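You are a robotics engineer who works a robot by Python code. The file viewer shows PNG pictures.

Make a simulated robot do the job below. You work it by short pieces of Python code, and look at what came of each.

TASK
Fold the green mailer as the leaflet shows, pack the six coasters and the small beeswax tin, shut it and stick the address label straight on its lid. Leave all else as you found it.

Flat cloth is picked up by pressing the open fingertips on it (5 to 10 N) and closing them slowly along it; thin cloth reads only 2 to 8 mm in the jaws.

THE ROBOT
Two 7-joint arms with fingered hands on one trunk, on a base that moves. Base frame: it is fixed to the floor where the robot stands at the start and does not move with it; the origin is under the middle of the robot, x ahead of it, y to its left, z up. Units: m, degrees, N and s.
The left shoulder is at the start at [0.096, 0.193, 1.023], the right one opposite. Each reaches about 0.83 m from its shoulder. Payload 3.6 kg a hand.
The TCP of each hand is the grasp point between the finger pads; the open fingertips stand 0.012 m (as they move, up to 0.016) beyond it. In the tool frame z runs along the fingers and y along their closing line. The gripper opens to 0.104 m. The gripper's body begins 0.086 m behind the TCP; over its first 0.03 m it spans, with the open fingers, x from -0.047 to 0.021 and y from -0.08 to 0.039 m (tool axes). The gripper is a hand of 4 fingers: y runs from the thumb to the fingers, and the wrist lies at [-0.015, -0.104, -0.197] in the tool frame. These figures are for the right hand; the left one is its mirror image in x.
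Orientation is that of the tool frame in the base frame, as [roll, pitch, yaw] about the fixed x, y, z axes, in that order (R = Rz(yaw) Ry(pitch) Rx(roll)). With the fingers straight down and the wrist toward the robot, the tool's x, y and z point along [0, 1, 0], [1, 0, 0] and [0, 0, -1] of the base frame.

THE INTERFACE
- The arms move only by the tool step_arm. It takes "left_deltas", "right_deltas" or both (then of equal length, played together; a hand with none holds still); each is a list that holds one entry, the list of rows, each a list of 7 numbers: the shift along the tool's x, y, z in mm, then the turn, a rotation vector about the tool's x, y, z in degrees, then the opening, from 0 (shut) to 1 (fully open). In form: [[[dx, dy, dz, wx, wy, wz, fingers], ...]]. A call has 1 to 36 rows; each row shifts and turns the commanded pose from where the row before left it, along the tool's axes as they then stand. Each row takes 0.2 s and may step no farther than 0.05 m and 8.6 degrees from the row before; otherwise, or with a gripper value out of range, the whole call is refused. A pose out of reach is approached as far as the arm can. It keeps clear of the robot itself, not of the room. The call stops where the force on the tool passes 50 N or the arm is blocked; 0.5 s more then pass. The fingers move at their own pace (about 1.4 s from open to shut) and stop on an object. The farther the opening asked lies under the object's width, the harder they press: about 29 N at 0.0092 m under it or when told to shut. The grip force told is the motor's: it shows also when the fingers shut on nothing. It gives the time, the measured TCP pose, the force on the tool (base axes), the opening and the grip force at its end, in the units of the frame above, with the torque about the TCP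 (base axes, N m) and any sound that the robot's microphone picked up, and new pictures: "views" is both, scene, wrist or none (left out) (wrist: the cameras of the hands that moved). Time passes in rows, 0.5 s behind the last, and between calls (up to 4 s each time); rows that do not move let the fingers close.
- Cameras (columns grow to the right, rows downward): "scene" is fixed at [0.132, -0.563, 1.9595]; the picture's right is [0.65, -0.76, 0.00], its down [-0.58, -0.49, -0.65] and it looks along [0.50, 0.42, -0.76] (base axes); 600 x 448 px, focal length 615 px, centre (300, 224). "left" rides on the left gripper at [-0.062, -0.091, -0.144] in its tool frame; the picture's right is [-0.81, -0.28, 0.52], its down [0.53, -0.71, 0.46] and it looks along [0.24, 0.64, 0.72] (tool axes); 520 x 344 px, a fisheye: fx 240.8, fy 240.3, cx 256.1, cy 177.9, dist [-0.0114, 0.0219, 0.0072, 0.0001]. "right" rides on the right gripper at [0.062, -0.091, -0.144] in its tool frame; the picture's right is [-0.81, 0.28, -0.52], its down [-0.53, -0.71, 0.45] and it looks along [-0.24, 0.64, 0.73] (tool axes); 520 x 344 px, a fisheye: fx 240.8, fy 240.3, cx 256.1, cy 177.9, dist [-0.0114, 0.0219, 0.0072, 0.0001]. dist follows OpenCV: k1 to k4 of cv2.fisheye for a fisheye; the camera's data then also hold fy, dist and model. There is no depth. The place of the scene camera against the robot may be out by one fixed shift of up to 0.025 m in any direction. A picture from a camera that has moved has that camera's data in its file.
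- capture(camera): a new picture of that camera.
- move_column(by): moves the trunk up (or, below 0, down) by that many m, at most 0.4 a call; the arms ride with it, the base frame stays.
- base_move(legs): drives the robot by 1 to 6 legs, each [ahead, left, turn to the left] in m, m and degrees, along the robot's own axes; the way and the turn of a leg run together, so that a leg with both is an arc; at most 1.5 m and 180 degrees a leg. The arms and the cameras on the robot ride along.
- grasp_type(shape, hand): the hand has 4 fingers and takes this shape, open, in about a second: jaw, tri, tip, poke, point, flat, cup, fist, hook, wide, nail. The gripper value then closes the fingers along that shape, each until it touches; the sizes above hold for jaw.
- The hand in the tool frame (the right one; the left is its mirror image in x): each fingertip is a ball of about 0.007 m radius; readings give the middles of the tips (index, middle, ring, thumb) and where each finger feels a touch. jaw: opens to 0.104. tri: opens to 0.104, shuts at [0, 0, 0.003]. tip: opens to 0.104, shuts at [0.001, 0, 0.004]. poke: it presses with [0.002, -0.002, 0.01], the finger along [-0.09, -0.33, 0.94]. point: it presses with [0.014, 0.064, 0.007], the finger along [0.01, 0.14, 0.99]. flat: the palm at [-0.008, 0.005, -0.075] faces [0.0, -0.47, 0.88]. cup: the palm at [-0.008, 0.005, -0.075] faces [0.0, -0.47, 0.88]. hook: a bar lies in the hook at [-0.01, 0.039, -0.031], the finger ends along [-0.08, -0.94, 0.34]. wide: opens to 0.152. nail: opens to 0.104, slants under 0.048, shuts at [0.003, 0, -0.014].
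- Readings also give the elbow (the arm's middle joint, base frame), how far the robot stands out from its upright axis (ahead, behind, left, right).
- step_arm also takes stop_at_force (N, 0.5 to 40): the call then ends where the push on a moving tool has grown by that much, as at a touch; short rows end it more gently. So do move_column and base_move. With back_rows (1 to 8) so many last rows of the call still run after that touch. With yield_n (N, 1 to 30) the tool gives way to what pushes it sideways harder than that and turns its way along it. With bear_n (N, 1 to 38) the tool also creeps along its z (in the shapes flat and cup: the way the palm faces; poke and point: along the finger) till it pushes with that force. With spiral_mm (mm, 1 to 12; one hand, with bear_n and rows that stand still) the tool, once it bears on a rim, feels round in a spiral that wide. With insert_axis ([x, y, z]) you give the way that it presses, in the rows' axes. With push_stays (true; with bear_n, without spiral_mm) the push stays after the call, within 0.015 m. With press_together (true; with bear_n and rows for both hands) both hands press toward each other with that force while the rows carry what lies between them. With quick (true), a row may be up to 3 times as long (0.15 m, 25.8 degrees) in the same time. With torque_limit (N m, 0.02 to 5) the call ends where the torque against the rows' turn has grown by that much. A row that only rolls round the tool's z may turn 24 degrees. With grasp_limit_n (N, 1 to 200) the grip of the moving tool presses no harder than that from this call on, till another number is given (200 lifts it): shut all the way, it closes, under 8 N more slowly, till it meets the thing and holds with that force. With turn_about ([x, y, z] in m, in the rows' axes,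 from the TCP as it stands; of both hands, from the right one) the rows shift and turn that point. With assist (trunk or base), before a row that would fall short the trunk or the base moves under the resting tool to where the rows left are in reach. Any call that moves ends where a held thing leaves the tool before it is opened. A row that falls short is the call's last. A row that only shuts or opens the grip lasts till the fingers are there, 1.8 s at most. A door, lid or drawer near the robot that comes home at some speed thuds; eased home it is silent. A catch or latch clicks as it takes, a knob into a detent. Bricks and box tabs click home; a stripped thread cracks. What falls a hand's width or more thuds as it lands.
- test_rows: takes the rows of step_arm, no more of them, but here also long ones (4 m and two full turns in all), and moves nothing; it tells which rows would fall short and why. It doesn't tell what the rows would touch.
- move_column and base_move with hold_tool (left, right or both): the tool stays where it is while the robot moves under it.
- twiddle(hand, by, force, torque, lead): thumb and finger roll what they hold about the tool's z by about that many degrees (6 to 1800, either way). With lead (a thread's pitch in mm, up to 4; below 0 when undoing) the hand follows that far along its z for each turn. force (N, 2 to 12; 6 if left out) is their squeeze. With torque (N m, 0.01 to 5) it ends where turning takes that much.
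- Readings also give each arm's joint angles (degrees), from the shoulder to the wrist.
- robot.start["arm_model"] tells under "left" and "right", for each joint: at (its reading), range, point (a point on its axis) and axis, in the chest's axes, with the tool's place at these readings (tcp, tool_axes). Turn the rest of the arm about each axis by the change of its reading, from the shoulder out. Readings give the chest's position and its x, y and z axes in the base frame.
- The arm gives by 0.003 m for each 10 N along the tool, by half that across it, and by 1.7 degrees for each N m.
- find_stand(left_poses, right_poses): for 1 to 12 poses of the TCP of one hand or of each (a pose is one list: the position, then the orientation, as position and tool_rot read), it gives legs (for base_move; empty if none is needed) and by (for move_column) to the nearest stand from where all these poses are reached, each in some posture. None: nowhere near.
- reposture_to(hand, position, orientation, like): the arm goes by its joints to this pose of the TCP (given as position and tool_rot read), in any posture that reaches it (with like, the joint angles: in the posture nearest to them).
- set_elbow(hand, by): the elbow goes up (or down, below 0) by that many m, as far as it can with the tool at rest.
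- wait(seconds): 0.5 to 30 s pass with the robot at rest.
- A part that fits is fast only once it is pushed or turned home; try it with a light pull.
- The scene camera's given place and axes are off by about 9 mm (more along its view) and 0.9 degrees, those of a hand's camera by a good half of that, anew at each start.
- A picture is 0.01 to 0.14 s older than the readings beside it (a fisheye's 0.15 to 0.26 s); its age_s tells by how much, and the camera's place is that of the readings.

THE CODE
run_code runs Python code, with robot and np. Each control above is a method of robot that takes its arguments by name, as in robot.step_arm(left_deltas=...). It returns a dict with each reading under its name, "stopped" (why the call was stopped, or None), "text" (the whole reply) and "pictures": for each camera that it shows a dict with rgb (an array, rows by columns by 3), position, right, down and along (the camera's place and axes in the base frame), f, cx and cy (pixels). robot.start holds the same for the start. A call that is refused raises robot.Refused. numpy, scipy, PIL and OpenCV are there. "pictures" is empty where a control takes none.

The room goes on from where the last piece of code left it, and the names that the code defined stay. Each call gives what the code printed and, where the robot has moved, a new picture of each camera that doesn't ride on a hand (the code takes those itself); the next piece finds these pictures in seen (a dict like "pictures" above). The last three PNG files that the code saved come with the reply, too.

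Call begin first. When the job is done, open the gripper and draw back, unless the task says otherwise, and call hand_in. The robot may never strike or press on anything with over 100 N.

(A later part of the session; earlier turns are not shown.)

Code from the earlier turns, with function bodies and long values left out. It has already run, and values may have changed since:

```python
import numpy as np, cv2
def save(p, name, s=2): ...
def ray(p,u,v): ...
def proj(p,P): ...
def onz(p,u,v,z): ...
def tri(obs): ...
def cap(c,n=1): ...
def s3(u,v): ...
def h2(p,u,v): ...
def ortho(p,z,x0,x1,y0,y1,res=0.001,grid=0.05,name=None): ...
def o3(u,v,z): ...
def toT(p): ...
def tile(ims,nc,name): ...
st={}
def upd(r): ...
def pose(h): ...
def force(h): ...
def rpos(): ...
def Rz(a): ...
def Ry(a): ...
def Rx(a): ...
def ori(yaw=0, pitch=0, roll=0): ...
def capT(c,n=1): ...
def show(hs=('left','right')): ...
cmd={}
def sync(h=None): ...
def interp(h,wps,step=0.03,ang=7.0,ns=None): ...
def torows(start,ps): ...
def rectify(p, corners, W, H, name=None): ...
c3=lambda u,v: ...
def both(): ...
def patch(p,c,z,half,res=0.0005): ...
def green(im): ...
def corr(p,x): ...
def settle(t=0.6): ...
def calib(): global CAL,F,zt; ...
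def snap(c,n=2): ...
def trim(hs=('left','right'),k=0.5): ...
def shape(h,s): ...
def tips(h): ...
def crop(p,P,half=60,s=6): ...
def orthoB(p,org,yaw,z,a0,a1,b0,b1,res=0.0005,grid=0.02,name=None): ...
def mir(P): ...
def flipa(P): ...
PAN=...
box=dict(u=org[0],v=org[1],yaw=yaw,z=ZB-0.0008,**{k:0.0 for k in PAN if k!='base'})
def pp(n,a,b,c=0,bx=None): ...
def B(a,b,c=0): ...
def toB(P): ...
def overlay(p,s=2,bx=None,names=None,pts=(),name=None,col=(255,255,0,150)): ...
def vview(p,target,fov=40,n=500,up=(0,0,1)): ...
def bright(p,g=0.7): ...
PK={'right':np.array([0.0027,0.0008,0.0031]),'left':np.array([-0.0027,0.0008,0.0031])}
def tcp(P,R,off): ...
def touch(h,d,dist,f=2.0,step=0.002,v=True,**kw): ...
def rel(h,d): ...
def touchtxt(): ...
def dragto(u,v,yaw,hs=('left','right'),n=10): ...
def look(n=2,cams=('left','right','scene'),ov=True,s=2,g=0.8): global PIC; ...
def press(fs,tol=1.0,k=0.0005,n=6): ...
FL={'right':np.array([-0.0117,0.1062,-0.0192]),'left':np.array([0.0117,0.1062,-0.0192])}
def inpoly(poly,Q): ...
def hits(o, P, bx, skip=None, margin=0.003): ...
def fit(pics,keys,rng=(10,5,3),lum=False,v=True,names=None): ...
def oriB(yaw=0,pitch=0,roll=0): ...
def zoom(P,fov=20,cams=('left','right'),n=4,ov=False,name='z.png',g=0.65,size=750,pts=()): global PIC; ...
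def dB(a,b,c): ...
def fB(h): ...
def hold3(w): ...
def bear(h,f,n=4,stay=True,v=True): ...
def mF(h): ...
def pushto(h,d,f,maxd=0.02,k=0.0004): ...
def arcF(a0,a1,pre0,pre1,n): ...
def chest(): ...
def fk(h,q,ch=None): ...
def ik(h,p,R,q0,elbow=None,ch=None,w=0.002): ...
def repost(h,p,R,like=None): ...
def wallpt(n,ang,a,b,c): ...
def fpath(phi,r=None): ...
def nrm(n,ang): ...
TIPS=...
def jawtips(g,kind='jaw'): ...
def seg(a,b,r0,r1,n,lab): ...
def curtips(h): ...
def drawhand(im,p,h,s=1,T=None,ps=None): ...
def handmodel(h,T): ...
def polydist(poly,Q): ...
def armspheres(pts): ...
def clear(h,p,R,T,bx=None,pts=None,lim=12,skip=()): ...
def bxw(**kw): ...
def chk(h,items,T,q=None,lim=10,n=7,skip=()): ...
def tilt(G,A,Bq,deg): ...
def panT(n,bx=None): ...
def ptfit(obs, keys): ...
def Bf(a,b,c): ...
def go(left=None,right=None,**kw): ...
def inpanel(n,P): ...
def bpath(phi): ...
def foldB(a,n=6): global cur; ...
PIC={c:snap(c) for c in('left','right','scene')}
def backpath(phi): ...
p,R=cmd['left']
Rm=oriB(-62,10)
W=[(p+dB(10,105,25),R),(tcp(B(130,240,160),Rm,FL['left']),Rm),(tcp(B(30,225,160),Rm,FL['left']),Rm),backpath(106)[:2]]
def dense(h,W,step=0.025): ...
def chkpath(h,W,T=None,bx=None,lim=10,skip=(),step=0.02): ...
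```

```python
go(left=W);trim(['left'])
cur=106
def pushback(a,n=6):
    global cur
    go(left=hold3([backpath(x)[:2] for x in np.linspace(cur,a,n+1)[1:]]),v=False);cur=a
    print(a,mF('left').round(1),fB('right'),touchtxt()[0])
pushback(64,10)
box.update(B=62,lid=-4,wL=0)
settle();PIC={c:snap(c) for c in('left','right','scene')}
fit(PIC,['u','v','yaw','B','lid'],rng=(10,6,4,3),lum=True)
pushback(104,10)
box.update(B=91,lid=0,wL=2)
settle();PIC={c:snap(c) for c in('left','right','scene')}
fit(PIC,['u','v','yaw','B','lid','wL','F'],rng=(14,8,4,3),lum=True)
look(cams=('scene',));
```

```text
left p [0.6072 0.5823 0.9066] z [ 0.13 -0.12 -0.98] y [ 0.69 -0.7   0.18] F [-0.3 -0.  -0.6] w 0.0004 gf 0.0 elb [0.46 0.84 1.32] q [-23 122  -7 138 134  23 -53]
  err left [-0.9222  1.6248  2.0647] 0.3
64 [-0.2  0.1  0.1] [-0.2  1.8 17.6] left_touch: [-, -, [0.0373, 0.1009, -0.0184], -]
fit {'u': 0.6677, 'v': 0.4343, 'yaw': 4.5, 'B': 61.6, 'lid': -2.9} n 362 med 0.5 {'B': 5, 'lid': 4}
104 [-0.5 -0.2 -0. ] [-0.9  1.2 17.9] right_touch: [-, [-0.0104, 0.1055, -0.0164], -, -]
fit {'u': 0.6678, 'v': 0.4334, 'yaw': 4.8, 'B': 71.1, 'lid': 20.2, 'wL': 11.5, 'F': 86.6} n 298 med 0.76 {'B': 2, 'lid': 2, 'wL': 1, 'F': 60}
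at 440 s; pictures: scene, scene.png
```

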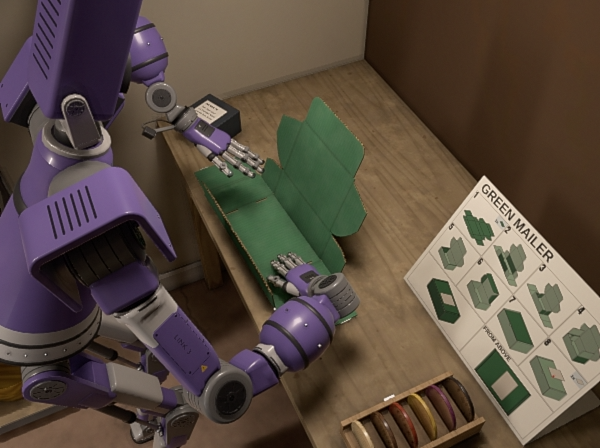

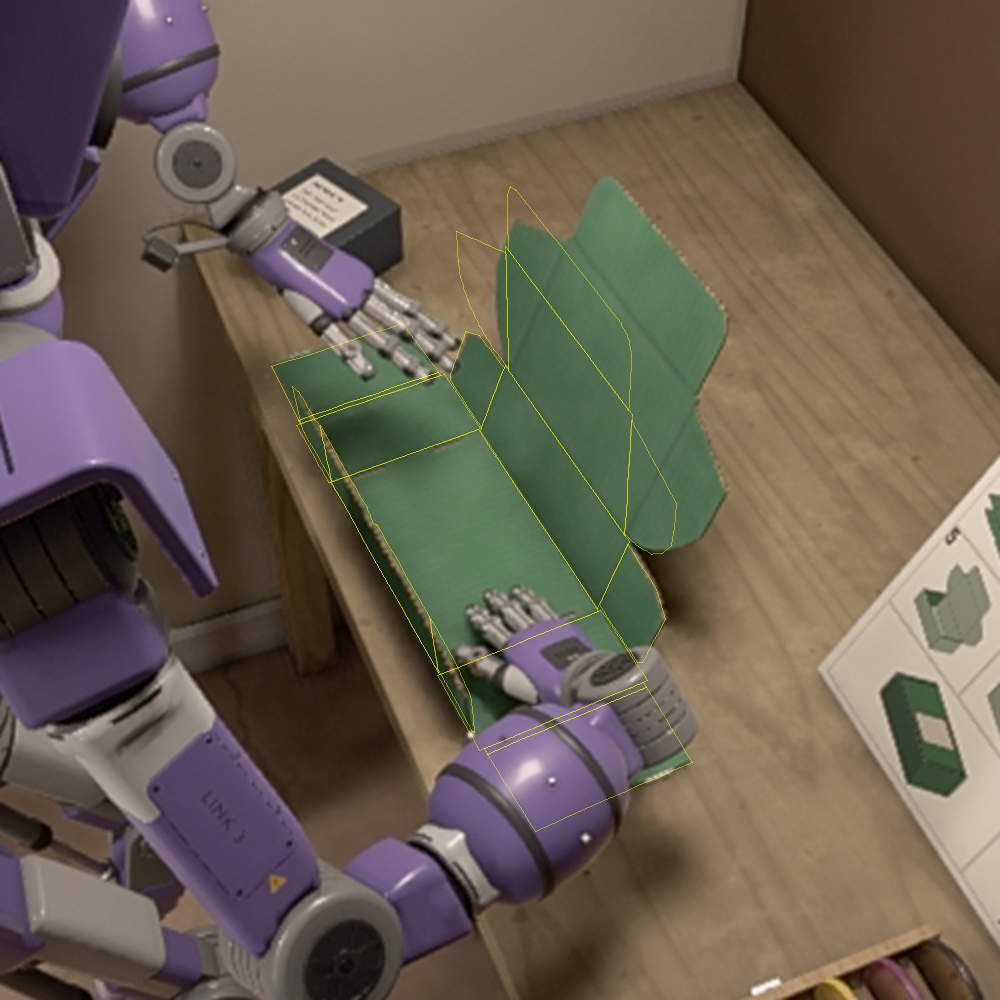

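```python
box.update(B=69,lid=-1,wL=2)
fit(PIC,['u','v','yaw','B','lid','wL','F'],rng=(10,6,4,3),lum=True)
pb,Rb,_=bpath(56)
W=[(tcp(B(60,225,150),Rm,FL['left']),Rm),(tcp(B(190,232,130),Rm,FL['left']),Rm),(pb+dB(0,100,10),Rb),(pb,Rb)]
chkpath('left',W);go(left=W,test=True);
```

```text
fit {'u': 0.6668, 'v': 0.4344, 'yaw': 4.2, 'B': 69.2, 'lid': -0.3, 'wL': 3.6, 'F': 75.3} n 160 med 0.2 {'B': 0, 'lid': 2, 'wL': 11, 'F': 40}
n 26 ikerr 0 elb v 0.79..0.89 [ 60  47 -40  65 114 -57 -78] []
every row is in reach
left fingertips at the last pose, as now bent (base frame): [[1.011, 0.15, 0.907], [1.034, 0.14, 0.91], [1.056, 0.151, 0.911], [0.979, 0.192, 0.918]]
at 440 s; pictures: scene
```

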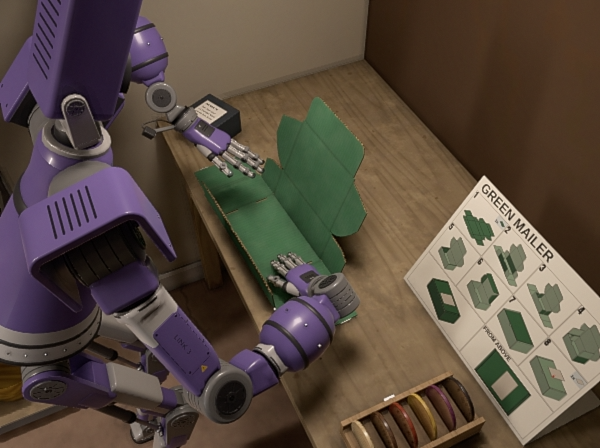

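```python
box.update(F=86.5,yaw=4.6,u=0.6677)
go(left=W);trim(['left']);cur=56
def measureB(cands):
    global PIC
    settle();PIC={c:snap(c) for c in('left','right','scene')}
    best=None
    for c_ in cands:
        box.update(B=c_,lid=0,wL=3);fit([PIC['scene'],PIC['left']],['B'],rng=(8,4),v=False,names=['lid','tuck','wL','wR'])
        s=score([PIC['scene'],PIC['left']])
        if best is None or s>best[0]: best=(s,box['B'])
    box['B']=best[1];fit(PIC,['B','lid','wL'],rng=(4,3),lum=True)
def silh(p,bx=None):
    H_,W_=p['rgb'].shape[:2];m=np.zeros((H_,W_),np.uint8)
    for n in PAN:
        T=panT(n,bx);V=np.c_[np.array(PAN[n][2],float)/1000,np.zeros(len(PAN[n][2]))]@T[:3,:3].T+T[:3,3]
        Q=np.concatenate([A+np.linspace(0,1,6)[:-1,None]*(Bq-A) for A,Bq in zip(V,np.roll(V,-1,0))])
        cv2.fillPoly(m,[(np.clip(proj(p,Q),-3000,3000)*8).astype(np.int32)],1,shift=3)
    return m>0
def score(pics,bx=None):
    s=0
    for p in pics:
        g=green(p['rgb'].astype(float));m=silh(p,bx);s+=((g>0.08)&m).sum()-((g<-0.04)&m&(p['rgb'][...,2]<p['rgb'][...,1])).sum()
    return s
for a in[110,116,121,126]:
    foldB(a,10);foldB(66,10);measureB([72,80,88,96])
    if box['B']>84: break
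look(cams=('scene',));
```

```text
left p [0.829  0.6321 0.8549] z [ 0.17 -0.32 -0.93] y [ 0.45 -0.82  0.36] F [1.2 0.3 0.1] w 0.0004 gf 0.1 elb [0.48 0.79 1.06] q [ 59  46 -38  65 114 -58 -78]
  err left [-0.8658  1.5479  0.4236] 0.1
110 [1.  0.2 0.2] [-0.8  0.5 18.5] left_touch: [-, -, -, [-0.0473, 0.0591, -0.039]]
66 [ 0.1  0.1 -0.6] [-0.9  2.8 19.1] right_touch: [-, [-0.0111, 0.1052, -0.0153], -, -]
fit {'B': 86.8, 'lid': -0.8, 'wL': 3.1} n 443 med 0.62 {'B': 43, 'lid': 46, 'wL': 20}
at 451 s; pictures: scene, scene.png
```

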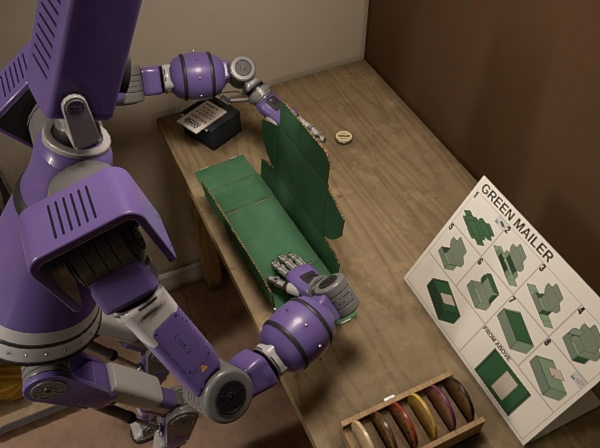

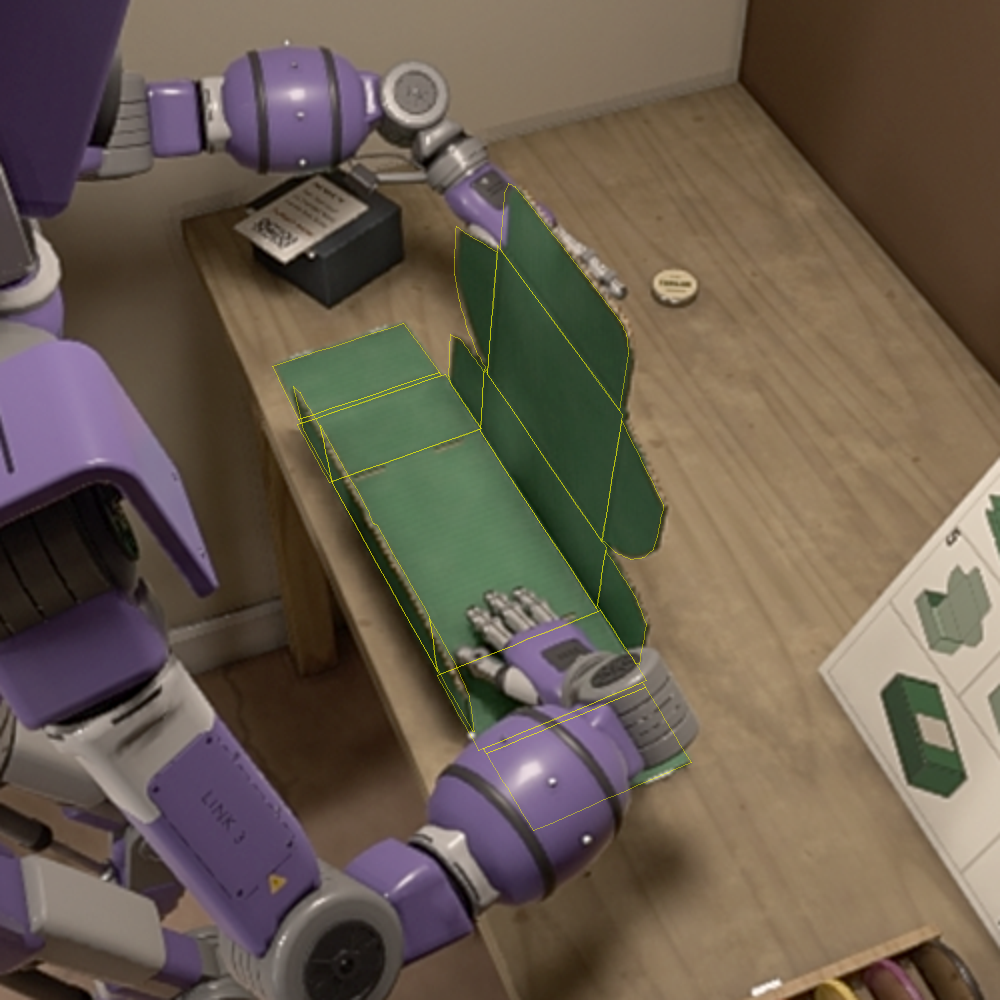

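```python
IPT={'right':np.array([0.0126,0.0589,0.0033]),'left':np.array([-0.0126,0.0589,0.0033])}
def earpath(n,phi,r=56,hh=32):
    s=1 if n[2]=='L' else -1;h='left' if s>0 else 'right';back=n[1]=='B'
    hdg=np.interp(phi,[0,50,125],[-85,-80,-58]) if back else np.interp(phi,[0,90,125],[-35,-78,-88])
    R=oriB(s*hdg,15);bx=bxw(**{n:phi})
    return tcp(pp(n,(76+hh)*(1 if back else -1),s*(117.5+r),-9,bx),R,IPT[h]),R,bx
chk('left',[(a,*earpath('eBL',a)) for a in(-10,0,25,50,75,100,125)],TIPS['point'],lim=12)
box['eBL']=90
chk('left',[(a,*earpath('eFL',a)) for a in(-10,0,25,50,75,100,125)],TIPS['point'],lim=12)
box['eBL']=0
```

```text
-10 ikerr 0 [ 57  50 -39  63 114 -74 -94] elb [0.46 0.8  1.06] eBL/index:-4 eBL/indextip:1 eBL/thumbtip:7
0 ikerr 0 [ 55  52 -39  66 114 -73 -93] elb [0.45 0.81 1.06] eBL/index:-2 eBL/indextip:1 eBL/thumbtip:8
25 ikerr 0 [ 47  57 -37  76 117 -67 -90] elb [0.42 0.83 1.07] eBL/index:1 eBL/indextip:1
50 ikerr 0 [ 40  62 -36  86 118 -59 -86] elb [0.4  0.84 1.08] eBL/indextip:1 eBL/index:3
75 ikerr 0 [ 33  67 -35  98 118 -44 -78] elb [0.37 0.86 1.09] eBL/indextip:1 eBL/index:3
100 ikerr 0 [ 30  70 -38 107 111 -31 -66] elb [0.36 0.86 1.11] eBL/indextip:1 eBL/index:4
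125 ikerr 0 [ 29  69 -40 114  88 -23 -40] elb [0.36 0.86 1.1 ] eBL/indextip:1 eBL/index:4
-10 ikerr 0 [ 26  94 -78 133 110  32 -57] elb [0.33 0.89 1.22] eFL/indextip:1 eFL/index:2
0 ikerr 0 [ 27  94 -77 132 111  31 -57] elb [0.33 0.89 1.22] eFL/indextip:1 eFL/index:2
25 ikerr 0 [ 30  93 -70 125  84  14 -31] elb [0.34 0.89 1.22] eFL/indextip:1 eFL/index:3
50 ikerr 0 [ 46  89 -75 117  -8  12  58] elb [0.35 0.89 1.2 ] eFL/indextip:1 eFL/index:3
75 ikerr 0 [ 59  82 -80 109 -36  25  83] elb [0.37 0.88 1.17] eFL/indextip:1 eFL/index:4
100 ikerr 0 [ 66  75 -81 104 -44  35  87] elb [0.4  0.87 1.15] eFL/indextip:1 eFL/index:4
125 ikerr 0 [ 69  71 -82 102 -48  40  88] elb [0.42 0.86 1.14] eFL/indextip:1 eFL/index:4 eBL/middle:11
at 451 s; pictures: none, as the robot has not moved
```

```python
p,R=cmd['left']
go(left=[(p+dB(5,50,10),R)],v=False);shape('left','point')
ps,Rs,_=earpath('eBL',-18)
W=[(ps+dB(10,25,60),Rs),(ps,Rs)]
chkpath('left',W);go(left=W);trim(['left'])
def sweep(n,a0,a1,h,f=earpath,stepa=7):
    m=max(1,int(abs(a1-a0)/stepa))
    go(**{h:hold3([f(n,x)[:2] for x in np.linspace(a0,a1,m+1)[1:]])},v=False)
    print(n,a1,mF(h).round(1),touchtxt(),np.round(st[h+'_joint angles']))
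def refit(keys,rng=(10,6,4,3),**g):
    global PIC
    box.update(g);settle();PIC={c:snap(c) for c in('left','right','scene')};fit(PIC,keys,rng=rng,lum=True)
sweep('eBL',-18,60,'left');refit(['eBL','B'],eBL=58)
look(cams=('left','scene'));
```

```text
n 7 ikerr 0 elb v 0.80..0.81 [ 59  49 -41  61 114 -74 -94] []
left p [0.7613 0.6684 0.8192] z [ 0.04 -0.25 -0.97] y [ 0.16 -0.95  0.26] F [0.1 0.  0.3] w 0.0004 gf 0.0 elb [0.47 0.8  1.06] q [ 59  48 -39  60 112 -75 -94]
eBL 60 [0.4 0.9 0.6] ['left_touch: [[-0.02, 0.0685, 0.0052], -, -, -]', 'right_touch: [-, [-0.0115, 0.106, -0.0163], -, -]'] [ 37.  64. -35.  90. 118. -54. -84.]
fit {'eBL': 55.7, 'B': 90.7} n 455 med 0.5 {'eBL': 14, 'B': 31}
at 458 s; pictures: scene, left.png, scene.png
```

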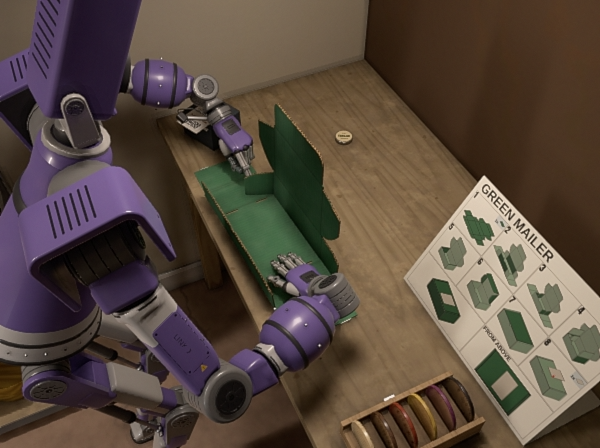

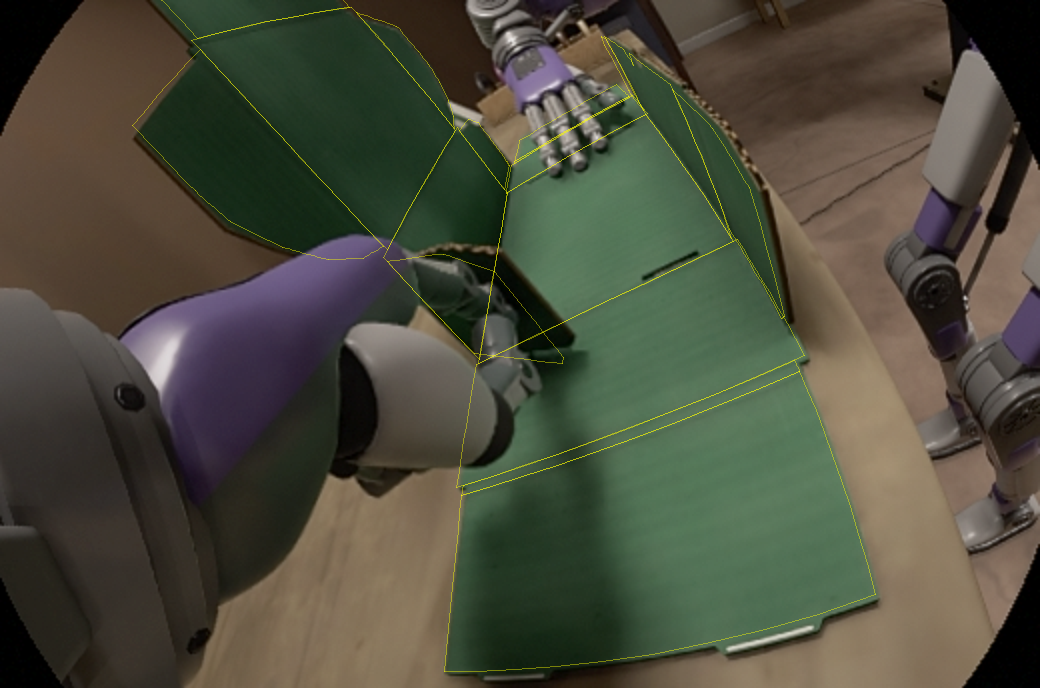

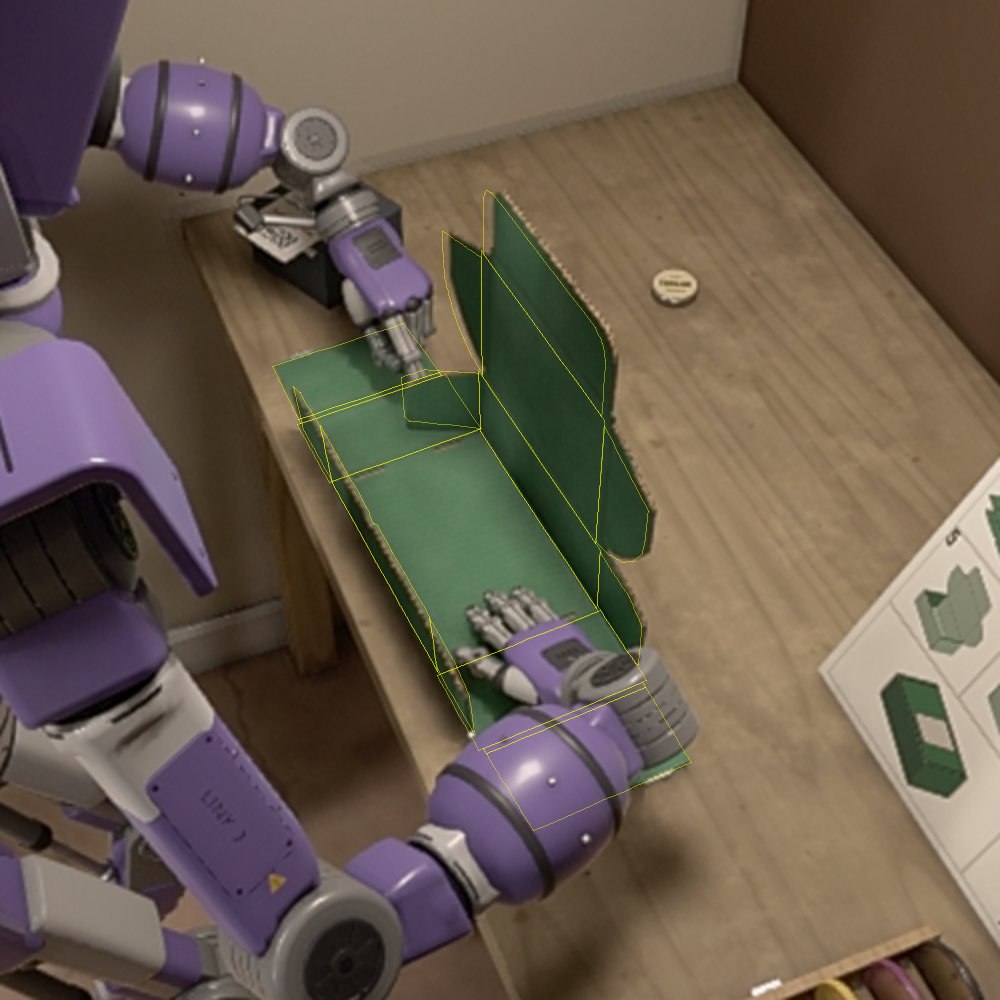

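```python
box['B']=88
sweep('eBL',60,122,'left');settle(0.6);a=snap('left');box['eBL']=122;overlay(bright(a),name='l1.png')
sweep('eBL',122,62,'left')
refit(['B'],B=87,eBL=86);fit(PIC,['eBL'],rng=(10,6,3),lum=True)
look(cams=('left','right'));
```

```text
eBL 122 [-0.3  1.2  0.2] ['left_touch: [[-0.0112, 0.0682, 0.0046], -, -, -]', 'right_touch: [-, [-0.0105, 0.1046, -0.0145], -, -]'] [ 33.  71. -46. 112.  94. -21. -45.]
eBL 62 [-0.1 -0.   0.2] ['right_touch: [-, [-0.011, 0.1044, -0.0153], -, -]'] [ 36.  65. -36.  92. 119. -52. -83.]
fit {'B': 84.0} n 430 med 0.53 {'B': 16}
fit {'eBL': 82.5} n 430 med 0.5 {'eBL': 15}
at 465 s; pictures: scene, l1.png, left.png, right.png
```

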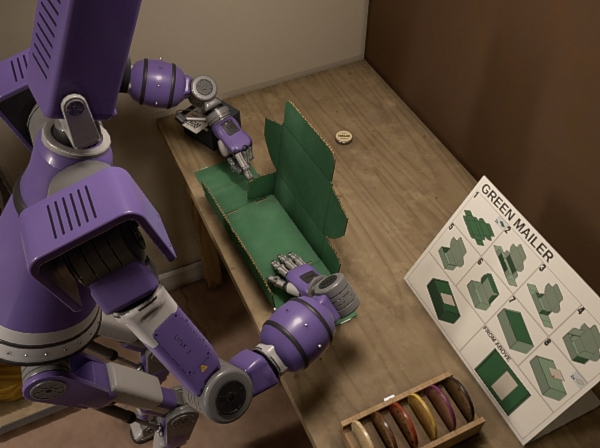

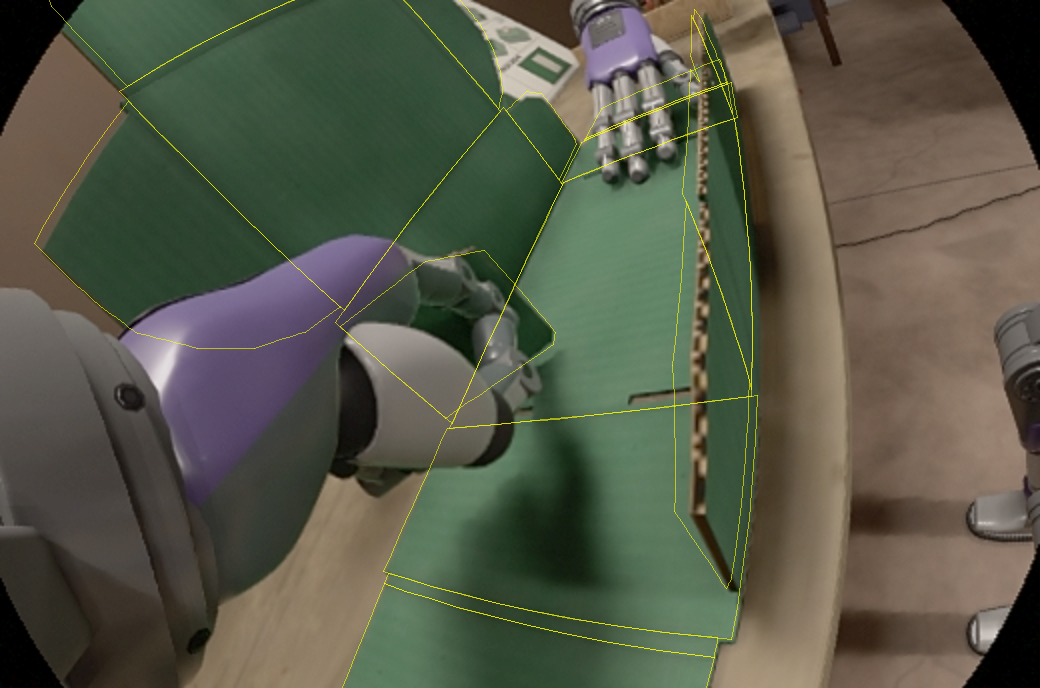

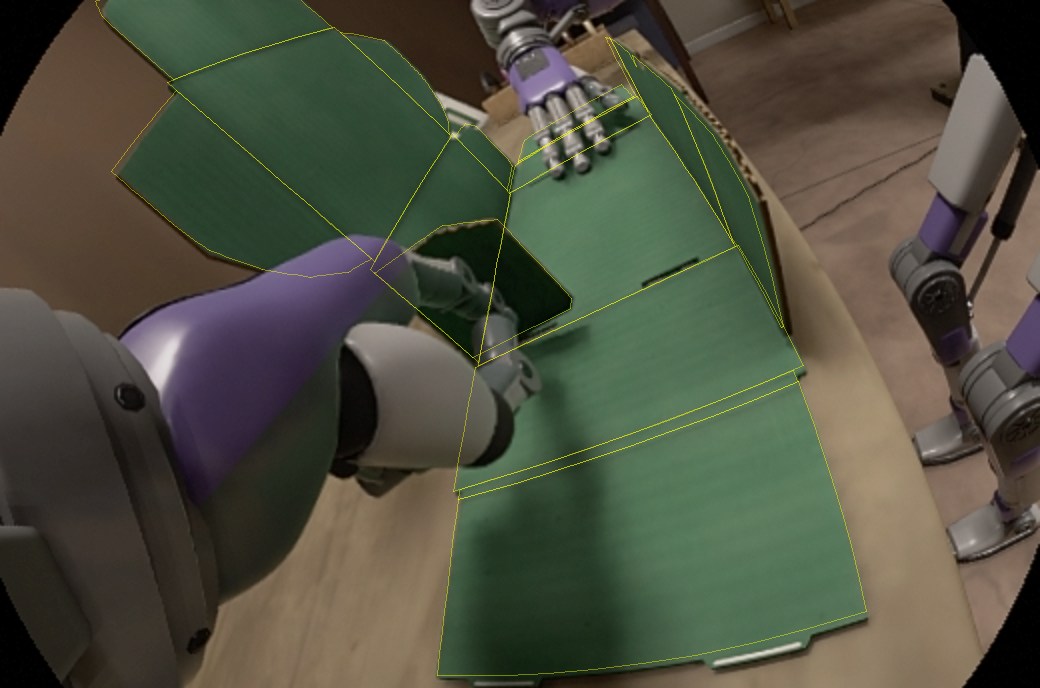

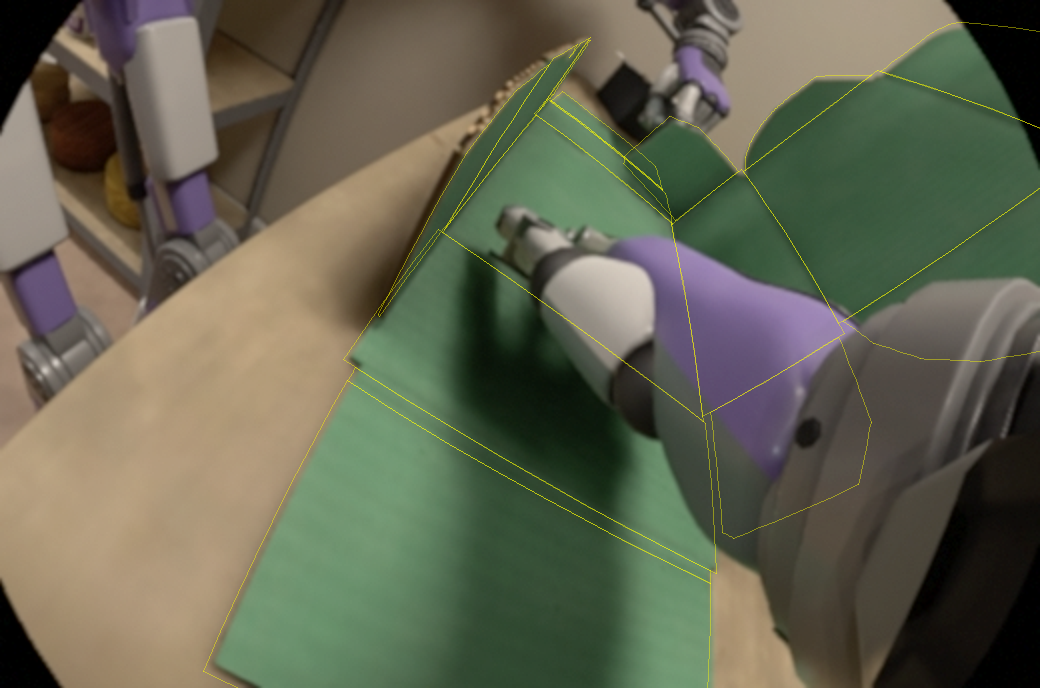

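```python
sweep('eBL',62,123,'left',stepa=8);sweep('eBL',123,66,'left',stepa=8)
refit(['B','F'],B=84,eBL=87,F=84,rng=(6,4,3));fit(PIC,['eBL'],rng=(10,6,3),lum=True)
_ep=earpath
def earpath(n,phi,r=56,hh=32):
    if n[1]=='B': return _ep(n,phi,r,hh)
    s=1 if n[2]=='L' else -1;h='left' if s>0 else 'right'
    R=oriB(s*np.interp(phi,[0,90,125],[-35,-75,-86]),3);bx=bxw(**{n:phi})
    return tcp(pp(n,-(76+hh),s*(117.5+r),-9,bx),R,IPT[h]),R,bx
p,R=cmd['left'];ps,Rs,_=earpath('eFL',-18)
W=[(p+dB(-10,20,85),R),(ps+dB(0,10,85),Rs),(ps,Rs)]
chkpath('left',W)
chk('left',[(a,*earpath('eFL',a)) for a in(-18,0,25,50,75,100,125)],TIPS['point'],lim=12)
go(left=W,test=True);
```

```text
eBL 123 [-0.1  0.6 -0.1] ['left_touch: [[-0.0092, 0.0683, 0.005], -, -, -]', 'right_touch: [-, [-0.011, 0.1056, -0.0163], -, -]'] [ 34.  71. -47. 112.  93. -21. -44.]
eBL 66 [-0.1  0.   0.1] ['right_touch: [-, [-0.0105, 0.1061, -0.016], -, -]'] [ 38.  66. -38.  93. 120. -49. -82.]
fit {'B': 81.3, 'F': 86.3} n 406 med 0.52 {'B': 13, 'F': 69}
fit {'eBL': 86.5} n 408 med 0.5 {'eBL': 15}
n 19 ikerr 33 elb v 0.86..0.89 [-14 101 -34 141 143  33 -78] []
-18 ikerr 0 [ 16  97 -61 141 151  29 -89] elb [0.34 0.89 1.24] eFL/index:0 eFL/indextip:1
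0 ikerr 0 [ 17  97 -58 139 156  26 -92] elb [0.34 0.89 1.24] eFL/index:1 eFL/indextip:1
25 ikerr 0 [ -9 100 -26 131 161  12 -97] elb [0.37 0.88 1.25] eFL/index:1 eFL/indextip:1
50 ikerr 0 [-29 106  -2 124 161   1 -97] elb [0.41 0.87 1.26] eFL/indextip:1 eFL/index:2
75 ikerr 0 [-40 112  12 117 161  -8 -99] elb [0.45 0.86 1.26] eFL/indextip:1 eFL/index:2
100 ikerr 0 [ -47  118   21  113  161  -14 -101] elb [0.48 0.84 1.26] eFL/indextip:1 eFL/index:2
125 ikerr 0 [ -50  124   25  111  161  -18 -103] elb [0.51 0.83 1.25] eFL/indextip:1 eFL/index:2 eBL/ring:4 eBL/middle:11
left hand would fall short: row 8, 9 (row 8: joint 4 at its end (1 is at the shoulder); short by 0.004 m and 1.0 degrees; another posture of the arm reaches the last pose; with assist the robot looks for a place from which the rows are in reach)
left fingertips at the last pose, as now bent (base frame): [[0.748, 0.309, 0.835], [0.727, 0.382, 0.888], [0.737, 0.393, 0.894], [0.727, 0.334, 0.86]]
at 470 s; pictures: scene
```

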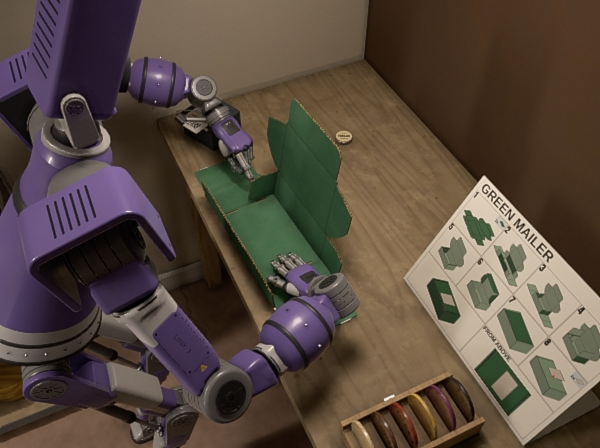

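```python
p,R=cmd['left'];go(left=[(p+dB(-5,25,90),R)],v=False)
r=upd(robot.base_move(legs=[[-0.07,-0.02,0]],hold_tool='both'));settle();sync();print(rpos(),r['stopped'],st['stands out']);show()
refit(['u','v','yaw','B','F'],rng=(6,4,3))
def earpath(n,phi,r=56,hh=None):
    hh=hh or np.interp(phi,[0,70,125],[40,40,22])
    if n[1]=='B': return _ep(n,phi,r,hh)
    s=1 if n[2]=='L' else -1;h='left' if s>0 else 'right'
    R=oriB(s*np.interp(phi,[0,90,125],[-35,-75,-88]),3);bx=bxw(**{n:phi})
    return tcp(pp(n,-(76+hh),s*(117.5+r),-9,bx),R,IPT[h]),R,bx
p,R=cmd['left'];ps,Rs,_=earpath('eFL',-18)
W=[(ps+dB(0,10,75),Rs),(ps,Rs)]
chkpath('left',W)
go(left=W+[earpath('eFL',a)[:2] for a in range(-10,126,15)],test=True);
```

```text
(array([0.2008, 0.3604]), np.float64(-0.10000000000000142)) None [0.537, 0.26, 0.562, 0.375]
left p [0.6753 0.6685 0.9145] z [ 0.08 -0.25 -0.97] y [ 0.32 -0.91  0.26] F [-1.  -0.1  0. ] w 0.0957 gf 0.0 elb [0.35 0.83 1.11] q [ 54  65 -35  83 119 -66 -76]
right p [0.6694 0.2621 0.7713] z [ 0.    0.16 -0.99] y [-0.09  0.98  0.15] F [-2.1  0.7 18.6] w 0.0002 gf 0.1 elb [0.41 0.06 0.98] q [ 50  23 -28  73  77 -80 -82]
fit {'u': 0.6683, 'v': 0.4354, 'yaw': 4.7, 'B': 81.3, 'F': 85.2} n 423 med 0.47 {'B': 12, 'F': 77}
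n 13 ikerr 0 elb v 0.84..0.87 [ 62  93 -90 133  10 -21  58] []
every row is in reach
left fingertips at the last pose, as now bent (base frame): [[0.792, 0.214, 0.831], [0.837, 0.275, 0.884], [0.852, 0.273, 0.89], [0.798, 0.246, 0.856]]
at 475 s; pictures: scene
```

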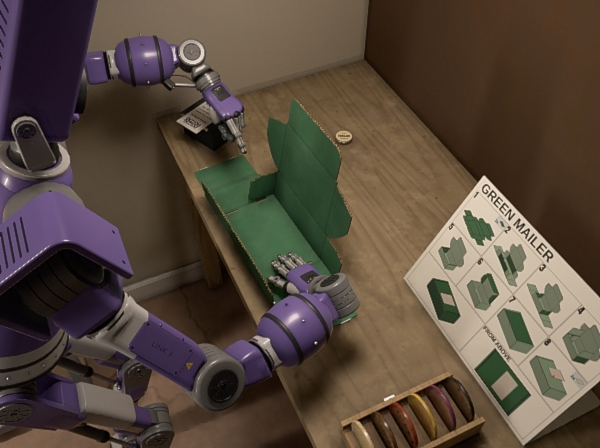

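```python
go(left=W);trim(['left'])
sweep('eFL',-18,126,'left');settle(0.6);a=snap('left');box['eFL']=126;overlay(bright(a),name='l1.png')
sweep('eFL',126,64,'left',f=lambda n,x:earpath(n,x,hh=22))
refit(['B','F'],eFL=86,rng=(6,4,3));fit(PIC,['eFL','eBL'],rng=(10,6,3),lum=True)
look(cams=('left','scene'));
```

```text
left p [0.5034 0.6349 0.8386] z [ 0.04 -0.03 -1.  ] y [ 0.86 -0.51  0.05] F [-0.5  0.2 -0.1] w 0.0 gf 0.1 elb [0.26 0.87 1.22] q [ 62  94 -89 134  10 -21  58]
  err left [-1.5754  0.1959 -0.3075] 0.3
eFL 126 [0.5 0.7 0.2] ['left_touch: [[-0.0192, 0.0693, 0.0049], -, -, -]', 'right_touch: [-, [-0.0117, 0.1066, -0.0162], -, -]'] [ 43.  49. -28.  84. -76.  70.  98.]
eFL 64 [ 0.  -0.5 -0.1] ['right_touch: [-, [-0.0107, 0.1045, -0.0165], -, -]'] [ 28.  66. -26. 105. -89.  48. 131.]
fit {'B': 81.2, 'F': 85.3} n 338 med 0.7 {'B': 10, 'F': 58}
fit {'eFL': 93.1, 'eBL': 93.3} n 341 med 0.7 {'eFL': 18, 'eBL': 11}
at 489 s; pictures: scene, l1.png, left.png, scene.png
```

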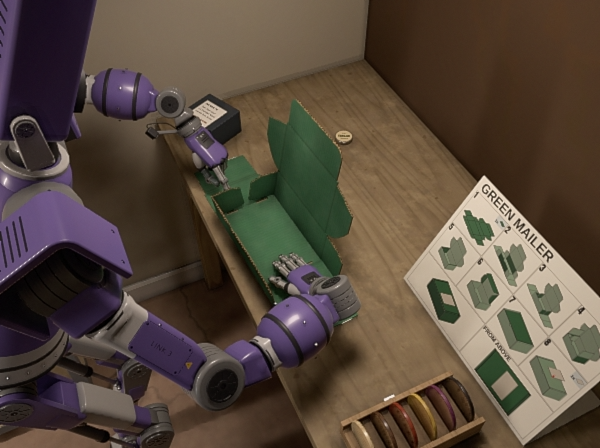

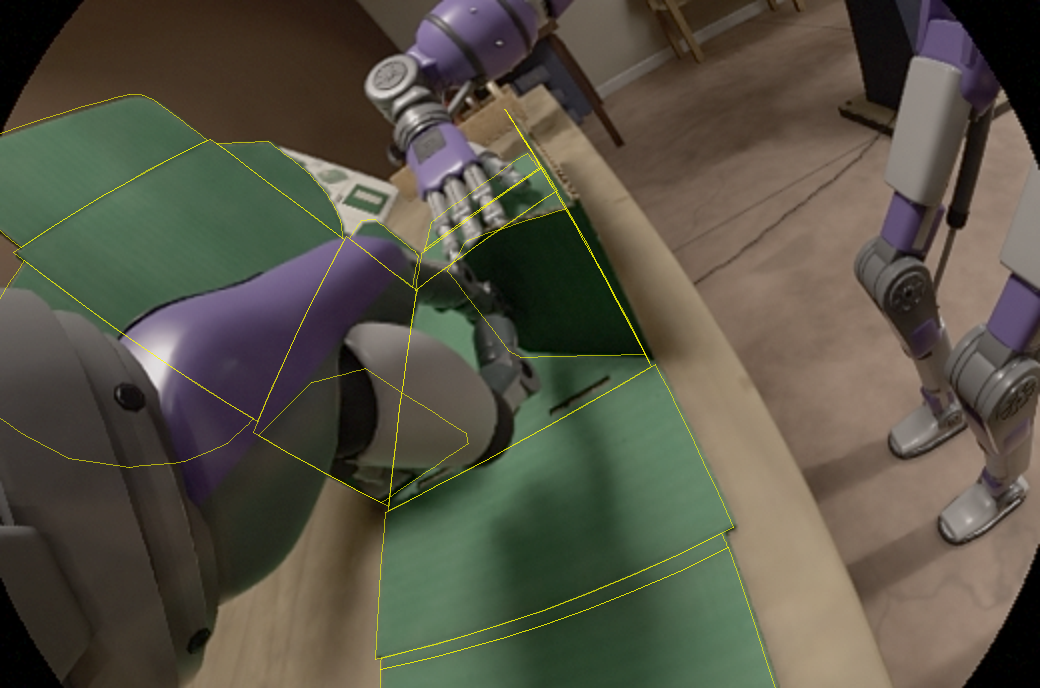

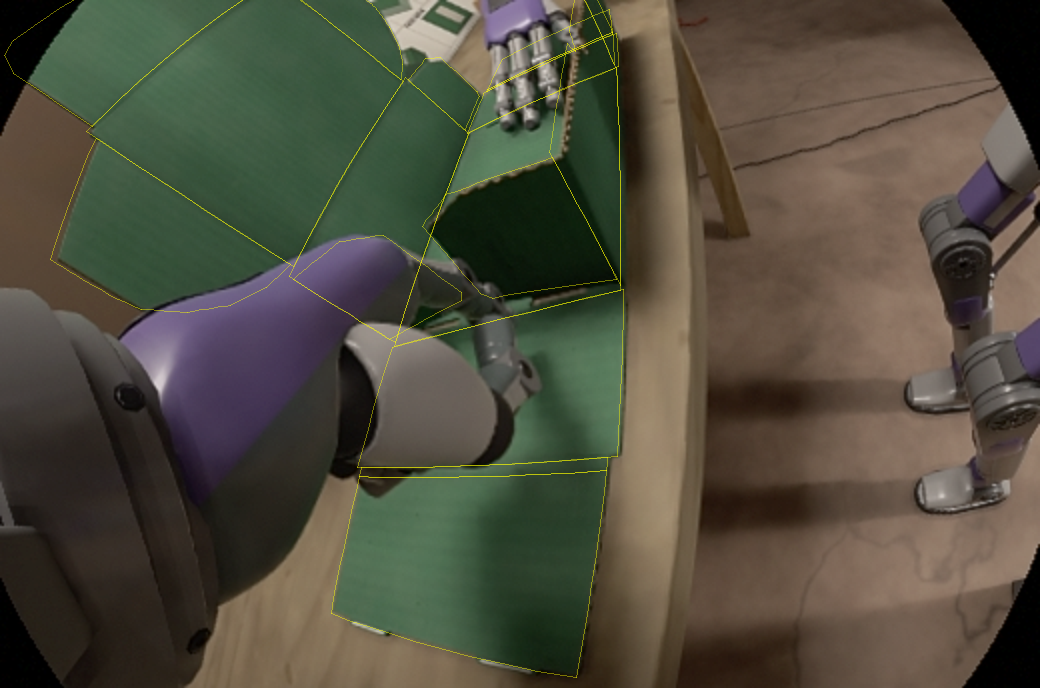

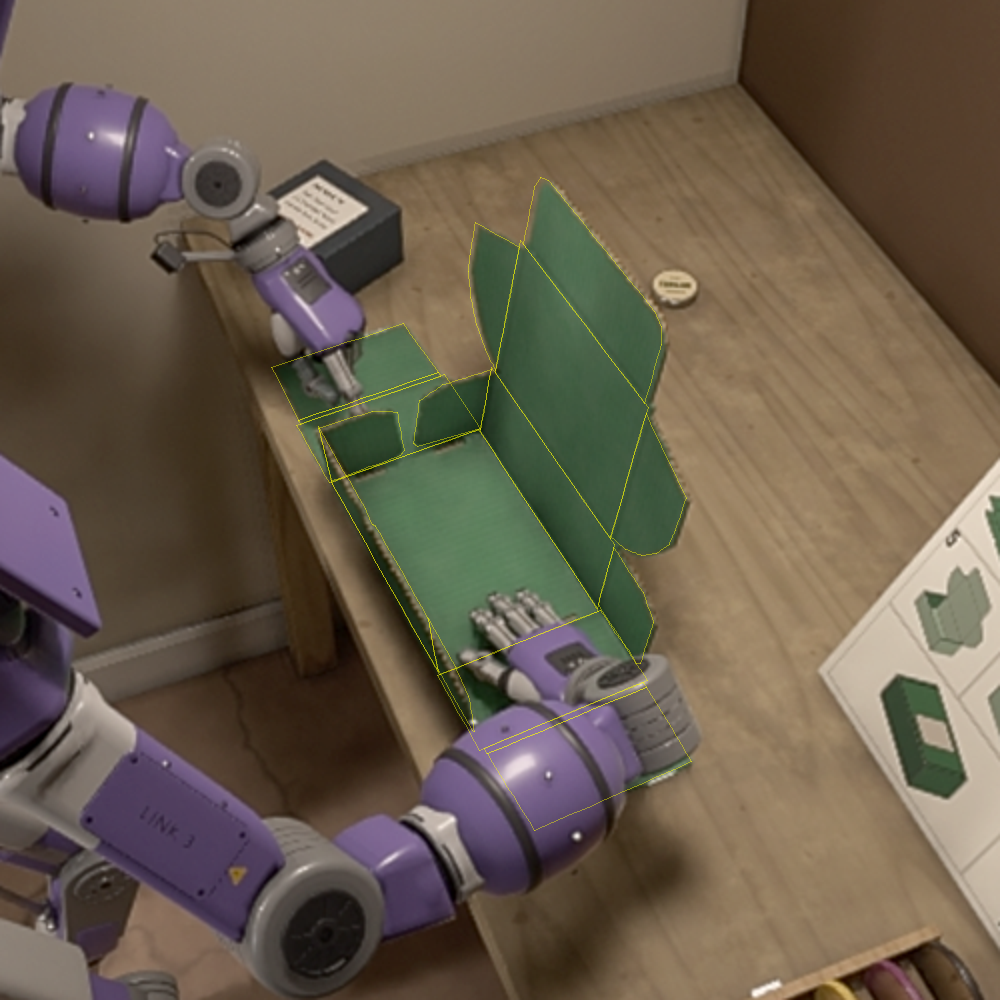

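```python
box.update(F=83.5,eFL=91,eBL=91)
p,R=cmd['left'];go(left=[(p+dB(0,15,20),R),(p+dB(10,10,115),R)],v=False);shape('left','poke')
Rl=oriB(-60,0)
W=[(tcp(B(0,35,125),Rl,PK['left']),Rl),(tcp(B(0,35,14),Rl,PK['left']),Rl)]
go(right=[(cmd['right'][0]+dB(0,-10,25),None),(cmd['right'][0]+dB(10,-70,110),None)],v=False);sync('right');shape('right','point')
chkpath('left',W,skip=('base','table'));go(left=W[:1]);trim(['left']);go(left=W[1:],step=0.02);bear('left',16)
refit(['u','v','yaw','B','F'],rng=(6,4,3))
ps,Rs,_=earpath('eBR',-18)
W=[(ps+dB(0,-45,75),Rs),(ps+dB(5,-25,20),Rs),(ps,Rs)]
chkpath('right',W)
chk('right',[(a,*earpath('eBR',a)) for a in(-18,0,50,100,125)],TIPS['point'],lim=12)
go(right=W+[earpath('eBR',a)[:2] for a in range(-10,126,15)],test=True);
```

```text
n 16 ikerr 0 elb v 0.72..0.85 [  45   35  -36  102 -126   64  159] []
left p [0.6686 0.471  0.9291] z [-0.    0.01 -1.  ] y [ 0.57 -0.82 -0.01] F [-0.   0.8  0.7] w 0.0 gf 0.1 elb [0.42 0.75 1.04] q [  59   42  -39  114 -118   74  172]
  err left [ 1.4493 -1.5474  0.    ] 0.4
left p [0.668  0.4727 0.8192] z [ 0.  0. -1.] y [ 0.57 -0.82 -0.  ] F [-0.1 -0.   0.3] w 0.0 gf 0.1 elb [0.39 0.74 1.01] q [  49   40  -42  103 -124   60  163]
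bear left [-0.4 -3.3 16. ] None [ 1.6 39.6 12.6]
fit {'u': 0.6676, 'v': 0.4171, 'yaw': 4.9, 'B': 80.3, 'F': 85.8} n 316 med 0.63 {'B': 14, 'F': 60}
n 12 ikerr 14 elb v 0.02..0.11 [  85   14  -30   11   86  -82 -110] []
-18 ikerr 11 [  85   13  -26   11   81  -83 -110] elb [0.54 0.11 1.1 ] eBR/index:-7 eBR/indextip:1 eBR/thumbtip:8
0 ikerr 2 [  84   14  -26   11   82  -86 -110] elb [0.54 0.1  1.1 ] eBR/index:-4 eBR/indextip:1 eBR/thumbtip:8
50 ikerr 35 [  85   14  -23    5   81  -91 -110] elb [0.54 0.11 1.11] eBR/indextip:1 eBR/index:2
100 ikerr 82 [  81   11  -17    5   80  -89 -103] elb [0.53 0.12 1.09] eBR/indextip:1 eBR/index:4
125 ikerr 96 [ 80   9 -12   5  77 -84 -99] elb [0.53 0.13 1.08] eBR/indextip:1 eBR/index:4
right hand would fall short: row 5, 6, 7 (row 5: the arm is stretched; short by 0.005 m and 0.0 degrees; another posture of the arm reaches the last pose; with assist the robot looks for a place from which the rows are in reach)
right fingertips at the last pose, as now bent (base frame): [[0.778, 0.01, 0.837], [0.729, -0.06, 0.874], [0.735, -0.074, 0.878], [0.746, -0.01, 0.855]]
at 501 s; pictures: scene
```

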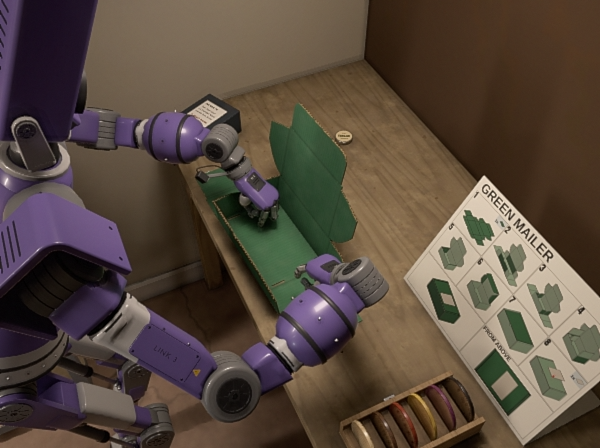

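```python
r=upd(robot.base_move(legs=[[0.06,0.0,0]],hold_tool='both'));settle();sync();print(rpos(),r['stopped'],st['stands out']);show()
refit(['u','v','yaw','B','F'],rng=(6,4,3))
ps,Rs,_=earpath('eBR',-20)
W=[(ps+dB(0,-45,75),Rs),(ps+dB(5,-25,20),Rs),(ps,Rs)]
chkpath('right',W)
go(right=W+[earpath('eBR',a)[:2] for a in range(-10,126,15)],test=True);
look(cams=('left','right'));
```

```text
(array([0.2586, 0.359 ]), np.float64(0.10000000000000142)) None [0.5, 0.26, 0.479, 0.45]
left p [0.6653 0.4764 0.8135] z [ 0.01 -0.01 -1.  ] y [ 0.57 -0.82  0.01] F [-0.4 -1.5 15.6] w 0.0 gf 0.1 elb [0.4  0.76 1.01] q [  38   45  -40  115 -128   58  168]
right p [0.6841 0.1955 0.8703] z [-0.    0.09 -1.  ] y [-0.09  0.99  0.09] F [ 0.3 -0.5  0.4] w 0.0003 gf 0.1 elb [ 0.44 -0.01  1.  ] q [ 46  37 -21  98  83 -91 -67]
fit {'u': 0.6704, 'v': 0.4184, 'yaw': 4.9, 'B': 81.1, 'F': 84.1} n 342 med 0.52 {'B': 12, 'F': 69}
n 12 ikerr 0 elb v -0.01..0.06 [ 66  22 -23  48  84 -87 -92] []
every row is in reach
right fingertips at the last pose, as now bent (base frame): [[0.782, 0.008, 0.836], [0.732, -0.062, 0.873], [0.739, -0.076, 0.877], [0.749, -0.012, 0.853]]
at 505 s; pictures: scene, left.png, right.png
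```

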